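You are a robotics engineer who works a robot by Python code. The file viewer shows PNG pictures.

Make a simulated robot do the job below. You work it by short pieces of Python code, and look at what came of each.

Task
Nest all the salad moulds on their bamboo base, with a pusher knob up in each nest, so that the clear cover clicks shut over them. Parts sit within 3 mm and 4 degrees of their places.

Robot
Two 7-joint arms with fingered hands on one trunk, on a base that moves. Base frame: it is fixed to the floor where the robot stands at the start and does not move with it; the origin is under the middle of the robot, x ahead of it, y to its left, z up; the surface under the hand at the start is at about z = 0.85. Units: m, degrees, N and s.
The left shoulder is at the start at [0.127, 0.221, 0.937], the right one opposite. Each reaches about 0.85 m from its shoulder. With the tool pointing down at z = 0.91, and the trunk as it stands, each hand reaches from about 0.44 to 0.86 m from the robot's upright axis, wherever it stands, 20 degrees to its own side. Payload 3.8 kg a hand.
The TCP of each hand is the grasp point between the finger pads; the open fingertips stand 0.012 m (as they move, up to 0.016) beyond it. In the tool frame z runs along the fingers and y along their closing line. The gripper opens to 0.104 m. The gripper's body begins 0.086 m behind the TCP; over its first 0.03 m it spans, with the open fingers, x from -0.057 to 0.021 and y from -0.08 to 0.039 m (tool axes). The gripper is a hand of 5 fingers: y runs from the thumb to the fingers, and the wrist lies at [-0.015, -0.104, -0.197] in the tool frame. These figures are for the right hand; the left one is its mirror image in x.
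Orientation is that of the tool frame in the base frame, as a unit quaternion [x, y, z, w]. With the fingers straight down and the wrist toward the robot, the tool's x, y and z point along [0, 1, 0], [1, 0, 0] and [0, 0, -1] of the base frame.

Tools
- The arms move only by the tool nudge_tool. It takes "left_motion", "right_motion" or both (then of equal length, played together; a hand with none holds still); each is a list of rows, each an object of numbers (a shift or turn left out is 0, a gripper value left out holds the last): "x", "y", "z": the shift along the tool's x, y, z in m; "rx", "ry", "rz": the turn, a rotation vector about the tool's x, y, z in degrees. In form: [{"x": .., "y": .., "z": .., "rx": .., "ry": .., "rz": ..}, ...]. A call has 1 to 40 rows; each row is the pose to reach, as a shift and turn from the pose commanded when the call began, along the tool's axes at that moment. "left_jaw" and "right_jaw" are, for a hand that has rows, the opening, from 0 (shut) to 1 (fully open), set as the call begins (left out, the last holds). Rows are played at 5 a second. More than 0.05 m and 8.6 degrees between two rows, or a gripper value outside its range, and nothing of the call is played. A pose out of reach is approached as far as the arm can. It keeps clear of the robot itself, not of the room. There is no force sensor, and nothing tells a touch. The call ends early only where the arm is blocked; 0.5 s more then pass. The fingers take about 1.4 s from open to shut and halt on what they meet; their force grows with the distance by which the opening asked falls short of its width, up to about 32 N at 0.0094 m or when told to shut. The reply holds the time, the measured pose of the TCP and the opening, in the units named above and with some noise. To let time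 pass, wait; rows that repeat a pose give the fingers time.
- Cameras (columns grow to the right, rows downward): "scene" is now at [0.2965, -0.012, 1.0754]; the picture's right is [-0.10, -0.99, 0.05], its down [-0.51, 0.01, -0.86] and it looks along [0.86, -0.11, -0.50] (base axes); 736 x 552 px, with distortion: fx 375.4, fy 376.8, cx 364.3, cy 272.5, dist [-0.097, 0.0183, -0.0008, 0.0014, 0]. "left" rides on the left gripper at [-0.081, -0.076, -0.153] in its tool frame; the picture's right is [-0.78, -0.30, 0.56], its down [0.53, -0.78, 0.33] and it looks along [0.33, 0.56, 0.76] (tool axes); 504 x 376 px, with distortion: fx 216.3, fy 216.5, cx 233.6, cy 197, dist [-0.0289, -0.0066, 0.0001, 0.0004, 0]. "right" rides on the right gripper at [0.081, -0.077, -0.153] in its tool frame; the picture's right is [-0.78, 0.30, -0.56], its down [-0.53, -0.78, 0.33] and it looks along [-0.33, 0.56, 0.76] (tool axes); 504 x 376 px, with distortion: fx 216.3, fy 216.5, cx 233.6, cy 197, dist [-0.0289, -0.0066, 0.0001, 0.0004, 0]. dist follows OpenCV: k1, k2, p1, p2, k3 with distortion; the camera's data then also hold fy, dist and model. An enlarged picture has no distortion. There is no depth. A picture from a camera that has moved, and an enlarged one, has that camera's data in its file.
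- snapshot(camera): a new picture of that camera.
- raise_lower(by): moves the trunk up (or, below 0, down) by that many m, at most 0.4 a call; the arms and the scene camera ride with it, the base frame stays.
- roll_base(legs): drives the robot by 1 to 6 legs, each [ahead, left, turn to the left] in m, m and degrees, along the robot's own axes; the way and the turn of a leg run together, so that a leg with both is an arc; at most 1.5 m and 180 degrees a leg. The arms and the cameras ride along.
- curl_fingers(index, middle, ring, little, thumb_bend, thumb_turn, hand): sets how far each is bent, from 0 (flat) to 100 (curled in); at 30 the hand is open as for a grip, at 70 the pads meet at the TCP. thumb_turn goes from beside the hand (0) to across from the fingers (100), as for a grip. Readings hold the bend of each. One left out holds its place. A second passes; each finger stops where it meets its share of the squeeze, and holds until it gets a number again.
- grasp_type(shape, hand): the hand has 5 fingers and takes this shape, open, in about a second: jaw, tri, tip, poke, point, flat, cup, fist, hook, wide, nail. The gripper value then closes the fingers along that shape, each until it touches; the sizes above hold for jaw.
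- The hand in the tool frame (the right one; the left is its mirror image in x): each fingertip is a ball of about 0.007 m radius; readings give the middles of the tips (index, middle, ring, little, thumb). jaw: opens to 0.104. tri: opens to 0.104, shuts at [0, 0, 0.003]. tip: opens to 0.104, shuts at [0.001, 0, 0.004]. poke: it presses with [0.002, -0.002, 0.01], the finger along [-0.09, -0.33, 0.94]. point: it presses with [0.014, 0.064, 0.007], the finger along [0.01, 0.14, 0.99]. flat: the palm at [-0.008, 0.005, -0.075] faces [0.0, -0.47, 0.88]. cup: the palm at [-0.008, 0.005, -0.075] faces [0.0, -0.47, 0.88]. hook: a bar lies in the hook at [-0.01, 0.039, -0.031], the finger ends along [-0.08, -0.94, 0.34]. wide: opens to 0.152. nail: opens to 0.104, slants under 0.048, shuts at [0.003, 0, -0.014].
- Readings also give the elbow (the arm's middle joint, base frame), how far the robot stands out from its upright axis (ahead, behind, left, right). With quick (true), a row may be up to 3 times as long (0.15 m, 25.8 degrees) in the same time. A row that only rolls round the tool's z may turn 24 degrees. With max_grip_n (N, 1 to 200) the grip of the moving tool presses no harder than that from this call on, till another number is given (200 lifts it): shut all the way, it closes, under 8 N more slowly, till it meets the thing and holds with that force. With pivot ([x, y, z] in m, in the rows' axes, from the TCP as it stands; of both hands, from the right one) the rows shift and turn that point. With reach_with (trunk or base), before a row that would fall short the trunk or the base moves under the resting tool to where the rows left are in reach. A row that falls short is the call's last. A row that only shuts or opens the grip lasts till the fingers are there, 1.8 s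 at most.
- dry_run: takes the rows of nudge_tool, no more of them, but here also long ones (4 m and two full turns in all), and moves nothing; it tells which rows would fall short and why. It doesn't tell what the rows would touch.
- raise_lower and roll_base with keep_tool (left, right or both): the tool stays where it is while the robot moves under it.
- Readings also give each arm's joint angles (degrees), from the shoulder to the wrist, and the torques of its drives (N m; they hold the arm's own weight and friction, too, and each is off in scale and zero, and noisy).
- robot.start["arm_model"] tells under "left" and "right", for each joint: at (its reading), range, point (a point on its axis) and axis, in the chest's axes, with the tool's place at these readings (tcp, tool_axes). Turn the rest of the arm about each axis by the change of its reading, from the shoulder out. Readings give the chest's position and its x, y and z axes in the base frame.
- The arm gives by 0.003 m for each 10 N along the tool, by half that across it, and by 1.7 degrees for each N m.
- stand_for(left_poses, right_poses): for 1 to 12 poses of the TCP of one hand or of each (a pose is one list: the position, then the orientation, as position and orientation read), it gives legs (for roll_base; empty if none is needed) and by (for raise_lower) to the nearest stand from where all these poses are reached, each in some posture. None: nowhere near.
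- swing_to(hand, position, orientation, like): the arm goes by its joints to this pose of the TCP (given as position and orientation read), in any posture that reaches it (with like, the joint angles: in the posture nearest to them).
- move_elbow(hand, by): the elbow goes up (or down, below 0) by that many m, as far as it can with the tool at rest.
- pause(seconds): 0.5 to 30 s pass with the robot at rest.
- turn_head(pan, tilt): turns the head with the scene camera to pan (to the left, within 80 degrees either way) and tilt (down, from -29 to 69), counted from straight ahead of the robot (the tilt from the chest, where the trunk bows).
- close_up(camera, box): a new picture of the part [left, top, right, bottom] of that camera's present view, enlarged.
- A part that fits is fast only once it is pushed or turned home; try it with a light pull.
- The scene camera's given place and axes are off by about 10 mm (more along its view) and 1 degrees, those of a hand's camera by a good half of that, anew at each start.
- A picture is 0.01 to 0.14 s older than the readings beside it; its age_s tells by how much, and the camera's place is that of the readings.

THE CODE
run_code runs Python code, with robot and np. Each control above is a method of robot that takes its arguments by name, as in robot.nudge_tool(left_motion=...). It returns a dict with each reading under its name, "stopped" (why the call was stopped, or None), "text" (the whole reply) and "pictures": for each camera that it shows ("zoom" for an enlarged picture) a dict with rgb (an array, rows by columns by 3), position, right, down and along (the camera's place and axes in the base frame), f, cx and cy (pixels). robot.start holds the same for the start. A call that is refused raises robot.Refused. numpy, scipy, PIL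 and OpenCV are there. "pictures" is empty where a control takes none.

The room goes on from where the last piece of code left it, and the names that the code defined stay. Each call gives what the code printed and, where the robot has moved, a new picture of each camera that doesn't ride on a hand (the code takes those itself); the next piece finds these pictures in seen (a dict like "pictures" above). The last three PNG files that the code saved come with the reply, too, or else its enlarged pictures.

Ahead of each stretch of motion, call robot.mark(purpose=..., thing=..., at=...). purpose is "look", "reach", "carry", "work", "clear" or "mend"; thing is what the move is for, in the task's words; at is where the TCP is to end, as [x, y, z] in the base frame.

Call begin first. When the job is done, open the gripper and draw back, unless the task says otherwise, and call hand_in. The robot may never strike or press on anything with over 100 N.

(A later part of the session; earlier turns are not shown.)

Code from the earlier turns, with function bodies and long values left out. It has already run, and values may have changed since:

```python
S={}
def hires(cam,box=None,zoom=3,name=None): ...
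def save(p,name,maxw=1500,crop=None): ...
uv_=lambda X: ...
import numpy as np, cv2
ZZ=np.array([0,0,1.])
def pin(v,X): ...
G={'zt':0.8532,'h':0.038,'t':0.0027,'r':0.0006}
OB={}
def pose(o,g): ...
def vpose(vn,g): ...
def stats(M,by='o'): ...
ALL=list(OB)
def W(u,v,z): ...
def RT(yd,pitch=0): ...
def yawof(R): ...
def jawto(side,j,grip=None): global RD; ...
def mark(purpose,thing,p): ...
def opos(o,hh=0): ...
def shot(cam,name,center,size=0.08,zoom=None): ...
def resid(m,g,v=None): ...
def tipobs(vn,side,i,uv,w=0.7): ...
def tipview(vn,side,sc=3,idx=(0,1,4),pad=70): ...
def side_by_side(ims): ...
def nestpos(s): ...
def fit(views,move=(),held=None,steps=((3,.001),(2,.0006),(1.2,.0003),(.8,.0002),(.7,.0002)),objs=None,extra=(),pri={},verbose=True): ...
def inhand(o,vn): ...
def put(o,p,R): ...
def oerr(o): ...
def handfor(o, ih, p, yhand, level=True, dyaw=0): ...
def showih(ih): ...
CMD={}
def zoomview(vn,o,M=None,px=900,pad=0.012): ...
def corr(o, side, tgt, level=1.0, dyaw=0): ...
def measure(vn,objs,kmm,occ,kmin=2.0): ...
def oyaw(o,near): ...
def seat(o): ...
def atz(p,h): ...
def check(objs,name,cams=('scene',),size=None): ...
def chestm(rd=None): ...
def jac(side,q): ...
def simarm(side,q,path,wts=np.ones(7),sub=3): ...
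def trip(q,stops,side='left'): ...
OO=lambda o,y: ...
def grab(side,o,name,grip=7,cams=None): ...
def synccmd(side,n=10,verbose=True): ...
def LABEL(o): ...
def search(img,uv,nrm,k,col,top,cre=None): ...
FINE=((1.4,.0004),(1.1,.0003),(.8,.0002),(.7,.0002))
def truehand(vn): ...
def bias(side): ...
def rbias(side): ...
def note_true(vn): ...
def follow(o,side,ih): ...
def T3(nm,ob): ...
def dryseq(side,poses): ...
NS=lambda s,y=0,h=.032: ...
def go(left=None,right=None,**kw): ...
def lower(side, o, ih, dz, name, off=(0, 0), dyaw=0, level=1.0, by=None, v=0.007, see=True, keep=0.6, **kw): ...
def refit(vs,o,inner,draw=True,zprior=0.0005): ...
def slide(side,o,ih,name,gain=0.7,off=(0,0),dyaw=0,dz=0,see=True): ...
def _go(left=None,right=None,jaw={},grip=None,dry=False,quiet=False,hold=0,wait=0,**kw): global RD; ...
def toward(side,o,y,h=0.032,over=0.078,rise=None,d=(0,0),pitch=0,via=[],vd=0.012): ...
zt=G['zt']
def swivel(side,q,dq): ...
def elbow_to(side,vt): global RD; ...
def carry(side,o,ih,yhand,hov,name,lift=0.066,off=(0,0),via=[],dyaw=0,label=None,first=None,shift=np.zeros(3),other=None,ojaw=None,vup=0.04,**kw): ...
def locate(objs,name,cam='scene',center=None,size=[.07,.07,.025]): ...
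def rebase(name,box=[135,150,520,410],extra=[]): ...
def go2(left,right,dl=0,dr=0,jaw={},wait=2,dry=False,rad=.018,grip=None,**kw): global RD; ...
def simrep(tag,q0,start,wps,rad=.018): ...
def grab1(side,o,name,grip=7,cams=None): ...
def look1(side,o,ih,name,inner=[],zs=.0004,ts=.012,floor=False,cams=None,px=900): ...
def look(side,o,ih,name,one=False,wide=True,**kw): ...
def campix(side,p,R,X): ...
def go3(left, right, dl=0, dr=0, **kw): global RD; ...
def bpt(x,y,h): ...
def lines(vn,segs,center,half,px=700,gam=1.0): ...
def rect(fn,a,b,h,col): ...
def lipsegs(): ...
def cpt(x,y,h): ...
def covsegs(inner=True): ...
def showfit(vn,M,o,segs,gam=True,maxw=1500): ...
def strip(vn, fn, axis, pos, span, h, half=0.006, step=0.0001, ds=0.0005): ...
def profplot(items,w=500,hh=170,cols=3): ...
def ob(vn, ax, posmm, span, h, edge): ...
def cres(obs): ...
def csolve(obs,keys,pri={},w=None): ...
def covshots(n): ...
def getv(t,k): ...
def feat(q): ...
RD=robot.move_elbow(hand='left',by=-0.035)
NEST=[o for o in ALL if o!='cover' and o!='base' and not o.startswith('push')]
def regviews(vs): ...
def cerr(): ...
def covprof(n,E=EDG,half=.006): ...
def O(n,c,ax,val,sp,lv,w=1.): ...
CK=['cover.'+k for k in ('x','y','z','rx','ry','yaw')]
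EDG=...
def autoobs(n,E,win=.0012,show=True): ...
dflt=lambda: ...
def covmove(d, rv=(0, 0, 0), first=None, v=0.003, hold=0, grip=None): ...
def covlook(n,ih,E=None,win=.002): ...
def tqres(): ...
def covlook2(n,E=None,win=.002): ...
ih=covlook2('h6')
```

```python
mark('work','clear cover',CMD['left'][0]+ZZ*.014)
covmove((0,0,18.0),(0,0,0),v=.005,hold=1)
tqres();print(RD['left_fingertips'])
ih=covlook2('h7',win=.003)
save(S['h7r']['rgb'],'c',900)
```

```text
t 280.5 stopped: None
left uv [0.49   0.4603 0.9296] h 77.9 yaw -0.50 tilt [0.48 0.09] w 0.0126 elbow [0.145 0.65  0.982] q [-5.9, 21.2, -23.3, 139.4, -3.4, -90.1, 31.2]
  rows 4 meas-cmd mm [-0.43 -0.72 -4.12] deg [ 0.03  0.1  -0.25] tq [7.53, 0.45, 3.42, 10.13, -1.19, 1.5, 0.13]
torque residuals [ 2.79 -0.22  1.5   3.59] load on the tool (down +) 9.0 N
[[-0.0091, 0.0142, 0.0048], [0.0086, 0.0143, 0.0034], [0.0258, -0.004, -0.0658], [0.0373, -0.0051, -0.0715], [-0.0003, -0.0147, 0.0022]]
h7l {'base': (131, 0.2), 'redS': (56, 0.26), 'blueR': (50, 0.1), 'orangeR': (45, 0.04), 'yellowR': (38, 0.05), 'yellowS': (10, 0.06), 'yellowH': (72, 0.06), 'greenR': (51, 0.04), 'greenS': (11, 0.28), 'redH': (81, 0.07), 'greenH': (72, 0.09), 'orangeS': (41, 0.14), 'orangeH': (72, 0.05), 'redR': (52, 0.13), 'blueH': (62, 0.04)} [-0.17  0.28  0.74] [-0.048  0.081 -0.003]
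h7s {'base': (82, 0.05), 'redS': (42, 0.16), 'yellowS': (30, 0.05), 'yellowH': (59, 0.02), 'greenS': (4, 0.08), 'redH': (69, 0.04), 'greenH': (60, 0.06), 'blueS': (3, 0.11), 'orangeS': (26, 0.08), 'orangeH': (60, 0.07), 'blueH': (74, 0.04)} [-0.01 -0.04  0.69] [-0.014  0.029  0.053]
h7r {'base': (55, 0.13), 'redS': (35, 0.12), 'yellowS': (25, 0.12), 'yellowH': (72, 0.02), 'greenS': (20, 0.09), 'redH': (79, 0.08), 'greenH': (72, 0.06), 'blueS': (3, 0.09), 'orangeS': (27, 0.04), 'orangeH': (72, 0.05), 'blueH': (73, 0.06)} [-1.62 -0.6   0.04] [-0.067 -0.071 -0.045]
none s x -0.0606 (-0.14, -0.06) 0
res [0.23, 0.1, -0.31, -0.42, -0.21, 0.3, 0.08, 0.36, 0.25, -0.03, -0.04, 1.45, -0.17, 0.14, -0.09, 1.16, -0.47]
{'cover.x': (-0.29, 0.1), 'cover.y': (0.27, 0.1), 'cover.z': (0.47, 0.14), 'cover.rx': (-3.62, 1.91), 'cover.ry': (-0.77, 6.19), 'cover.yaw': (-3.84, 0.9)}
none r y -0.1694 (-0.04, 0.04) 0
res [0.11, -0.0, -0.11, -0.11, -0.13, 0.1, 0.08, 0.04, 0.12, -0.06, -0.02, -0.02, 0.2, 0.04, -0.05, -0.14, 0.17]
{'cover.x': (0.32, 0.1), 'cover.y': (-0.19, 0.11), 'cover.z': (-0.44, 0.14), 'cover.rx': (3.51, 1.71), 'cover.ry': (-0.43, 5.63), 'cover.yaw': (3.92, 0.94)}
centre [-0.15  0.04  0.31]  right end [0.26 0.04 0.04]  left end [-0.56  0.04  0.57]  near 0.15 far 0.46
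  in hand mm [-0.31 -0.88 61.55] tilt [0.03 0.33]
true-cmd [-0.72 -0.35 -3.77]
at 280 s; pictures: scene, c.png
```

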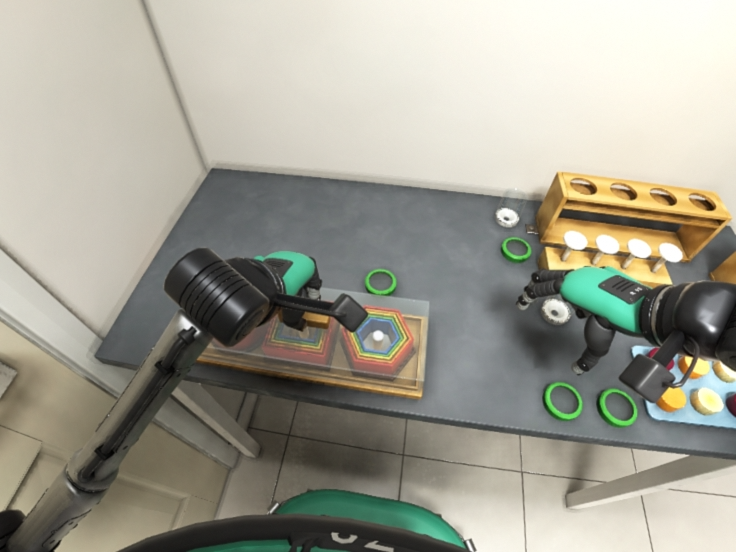

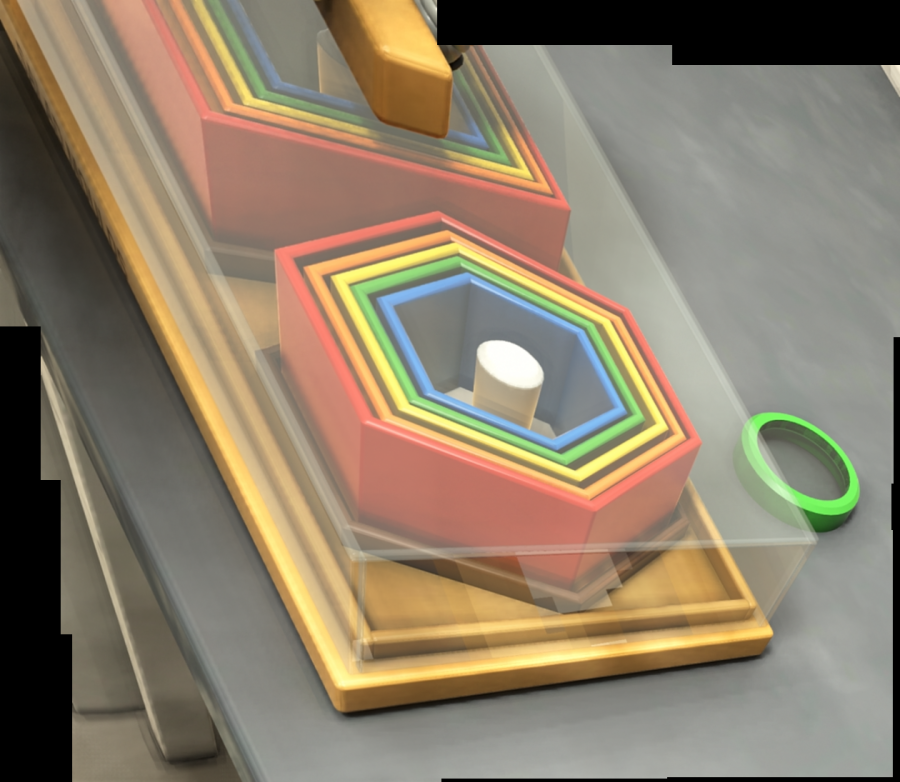

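```python
p0,R0=CMD['left'];pe=W(.67,.62,zt+.135)
wps=[(atz(p0,.110),R0,.010),(pe,RT(34,0),.035)]
simrep('clear',RD['left_joint angles'],CMD['left'],wps)
mark('clear','clear cover',pe)
go(left=wps,jaw={'left':.85},wait=2,rad=.014)
OB['cover']='table'
a=hires('scene',[160,255,450,415],6,'fin');a['stand']=1;a['rd']=RD
save(S['fin']['rgb'],'a',1700)
```

```text
clear rows 13 [ 26.5  16.1  -6.7 105.2  -5.  -98.4  37.3] [0.3   0.631 1.012] max [0.151 0.648 0.979] maxJ4 141.3 J6 -99.6
t 285.4 stopped: None
left uv [0.6683 0.618  0.9865] h 134.8 yaw 34.11 tilt [0.07 0.22] w 0.0905 elbow [0.299 0.629 1.011] q [26.2, 15.5, -6.5, 105.6, -5.9, -98.5, 37.0]
  rows 13 meas-cmd mm [-1.71 -2.01 -0.19] deg [ 0.22 -0.07  0.11] tq [12.41, 2.08, 2.53, 5.87, -0.54, 0.69, 0.05]
at 285 s; pictures: scene, a.png
```

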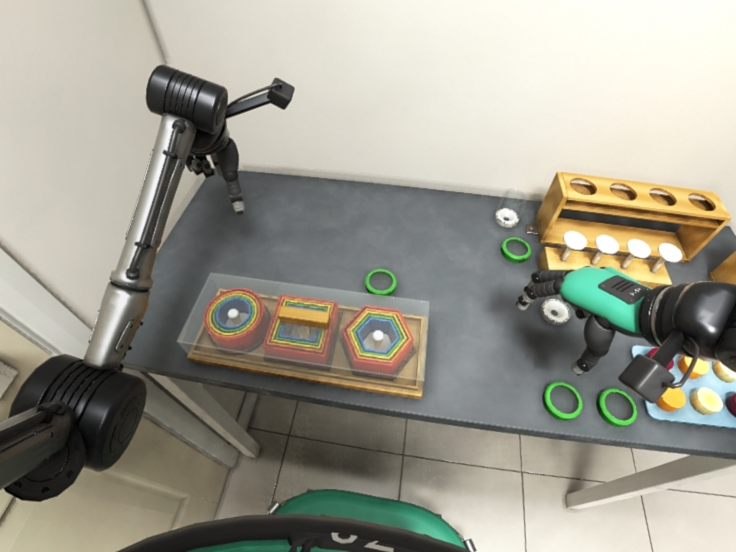

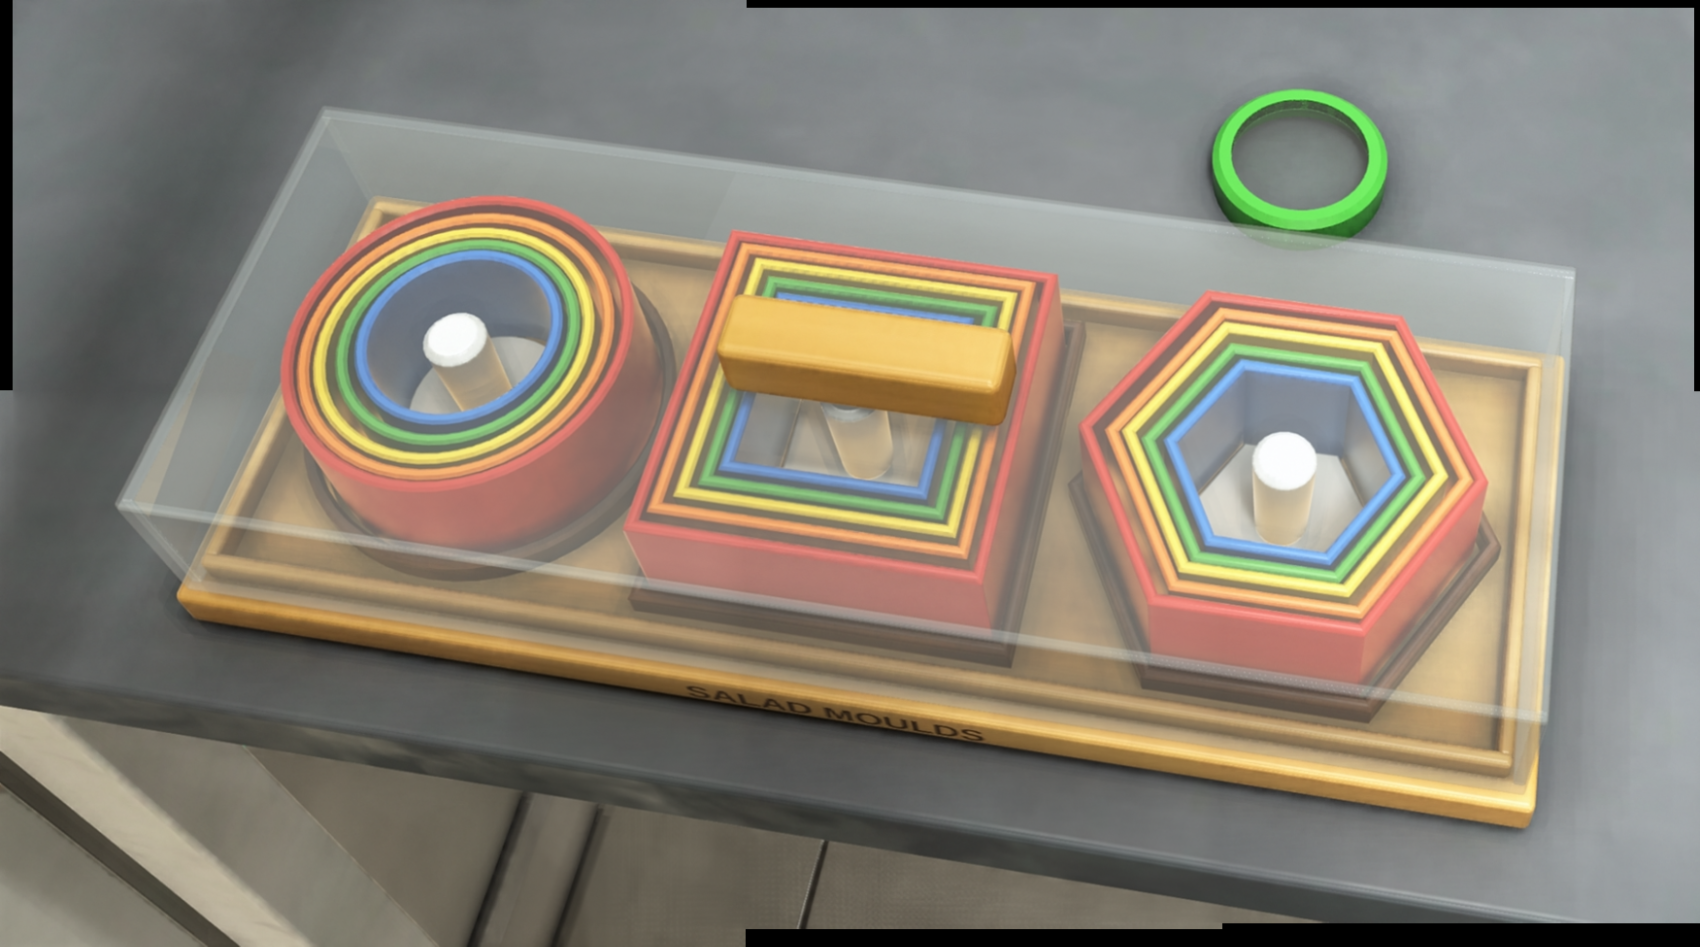

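```python
S['fs']=S['fin'];shot('right','fr',cpt(0,-.08,.02),[.075,.11,.04],zoom=6)
P=[o for o in ALL if o.startswith('push')]
M=fit(['fs','fr'],move=NEST+P,objs=['base']+NEST+P,steps=((2,.0006),)+FINE,verbose=False)
for s in 'RSH':
    for c in ('push','blue','green','yellow','orange','red'): print(oerr(c+s),stats([m for m in M if m['o']==c+s]).get(c+s))
E2=[e for e in EDG if e[0]!='l']+[('s','x',.0606,(.02,.15),1),('s','y',.1694,(-.05,.05),1)]
Ob=autoobs('f',E2,win=.001);csolve(Ob,CK);print(cerr())
old=[k for k in S if S[k].get('cam')=='scene' and S[k].get('stand')==1];print(old[:12])
a=hires('scene',[470,160,736,440],4,'oth');a['stand']=1;a['rd']=RD
im=S['oth']['rgb'].copy();v=vpose('oth',G)
for (u,v_) in ((.601,.079),(.601,.004),(.81,.144),(.601,-.149),(.72,.14),(.45,.09),(.45,.02)):
    q=pin(v,np.array([W(u,v_,zt+.004)]))[0][0];cv2.drawMarker(im,(int(q[0]),int(q[1])),(255,0,255),cv2.MARKER_CROSS,14,2)
save(im,'a',1100);print(RD['left_width'],RD['right_width'])
```

```text
pushR: du -0.51 dv 1.09 dz 0.00 yaw 0.00 tilt 0.00 0.00 (55, 0.13)
blueR: du 0.29 dv -0.10 dz 0.00 yaw 0.00 tilt 0.00 0.00 (79, 0.06)
greenR: du -0.89 dv -0.39 dz 0.00 yaw 0.00 tilt 0.00 0.00 (75, 0.07)
yellowR: du -1.66 dv 0.30 dz 0.00 yaw 0.00 tilt 0.00 0.00 (69, 0.02)
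orangeR: du -1.45 dv -0.21 dz 0.00 yaw 0.00 tilt 0.00 0.00 (69, 0.03)
redR: du -0.09 dv -0.24 dz 0.00 yaw 0.00 tilt 0.00 0.00 (88, 0.11)
pushS: du 0.23 dv -0.24 dz 0.00 yaw 0.89 tilt 0.00 0.00 (12, 0.06)
blueS: du -0.18 dv 0.23 dz 0.00 yaw 0.39 tilt 0.00 0.00 (71, 0.04)
greenS: du -0.31 dv -0.56 dz 0.00 yaw 0.13 tilt 0.00 0.00 (84, 0.07)
yellowS: du 0.14 dv -0.16 dz 0.00 yaw 0.17 tilt 0.00 0.00 (91, 0.02)
orangeS: du -0.35 dv 0.38 dz 0.00 yaw 0.09 tilt 0.00 0.00 (100, 0.02)
redS: du -1.42 dv -0.17 dz 0.00 yaw -0.18 tilt 0.00 0.00 (127, 0.05)
pushH: du -1.09 dv 0.09 dz 0.00 yaw -0.49 tilt 0.00 0.00 (101, 0.11)
blueH: du -1.34 dv 0.34 dz 0.00 yaw -0.72 tilt 0.00 0.00 (147, 0.05)
greenH: du -1.44 dv 0.58 dz 0.00 yaw 0.03 tilt 0.00 0.00 (144, 0.05)
yellowH: du 0.07 dv 0.51 dz 0.00 yaw 0.11 tilt 0.00 0.00 (144, 0.04)
orangeH: du -0.29 dv -0.47 dz 0.00 yaw 0.15 tilt 0.00 0.00 (141, 0.05)
redH: du 0.00 dv 1.16 dz 0.00 yaw 0.14 tilt 0.00 0.00 (163, 0.06)
res [-0.09, 0.04, 0.17, 0.03, -0.04, -0.06, 0.01, -0.01, 0.31, 0.13, 0.02, 0.03]
{'cover.x': (-0.49, 0.26), 'cover.y': (0.12, 0.11), 'cover.z': (0.13, 0.31), 'cover.rx': (2.11, 3.03), 'cover.ry': (2.31, 8.72), 'cover.yaw': (2.22, 1.27)}
centre [-0.64 -0.03  0.43]  right end [ 0.14 -0.03 -0.02]  left end [-1.43 -0.04  0.88]  near 0.45 far 0.41
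['S3', 'S4', 'S5', 'S6', 'S7', 'c1s', 'g2s', 'h2s', 'i2s', 'j2s', 'c2s', 'S8']
0.0905 0.0838
at 285 s; pictures: a.png
```

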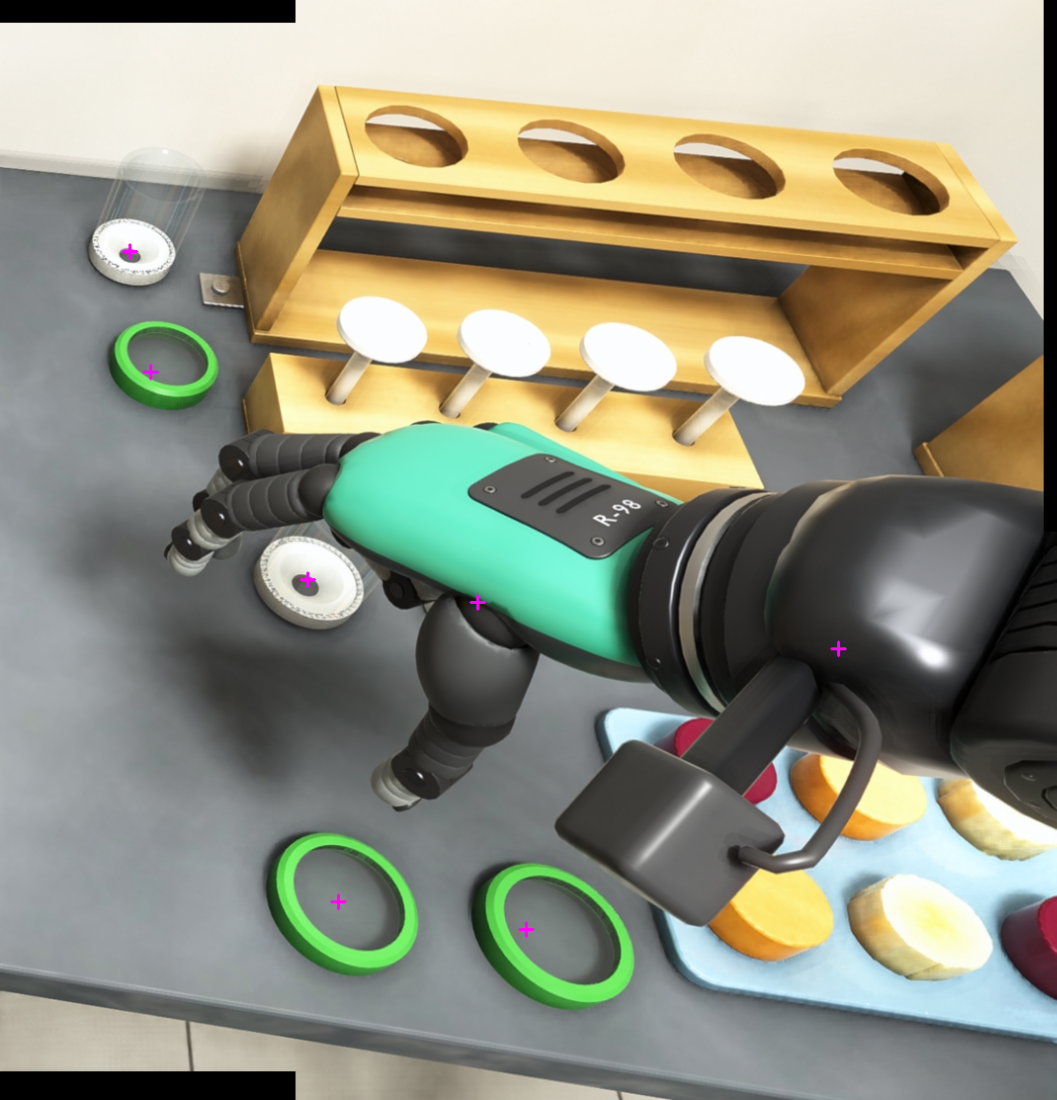

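Request:
hand_in()

```text
Handed in.
```

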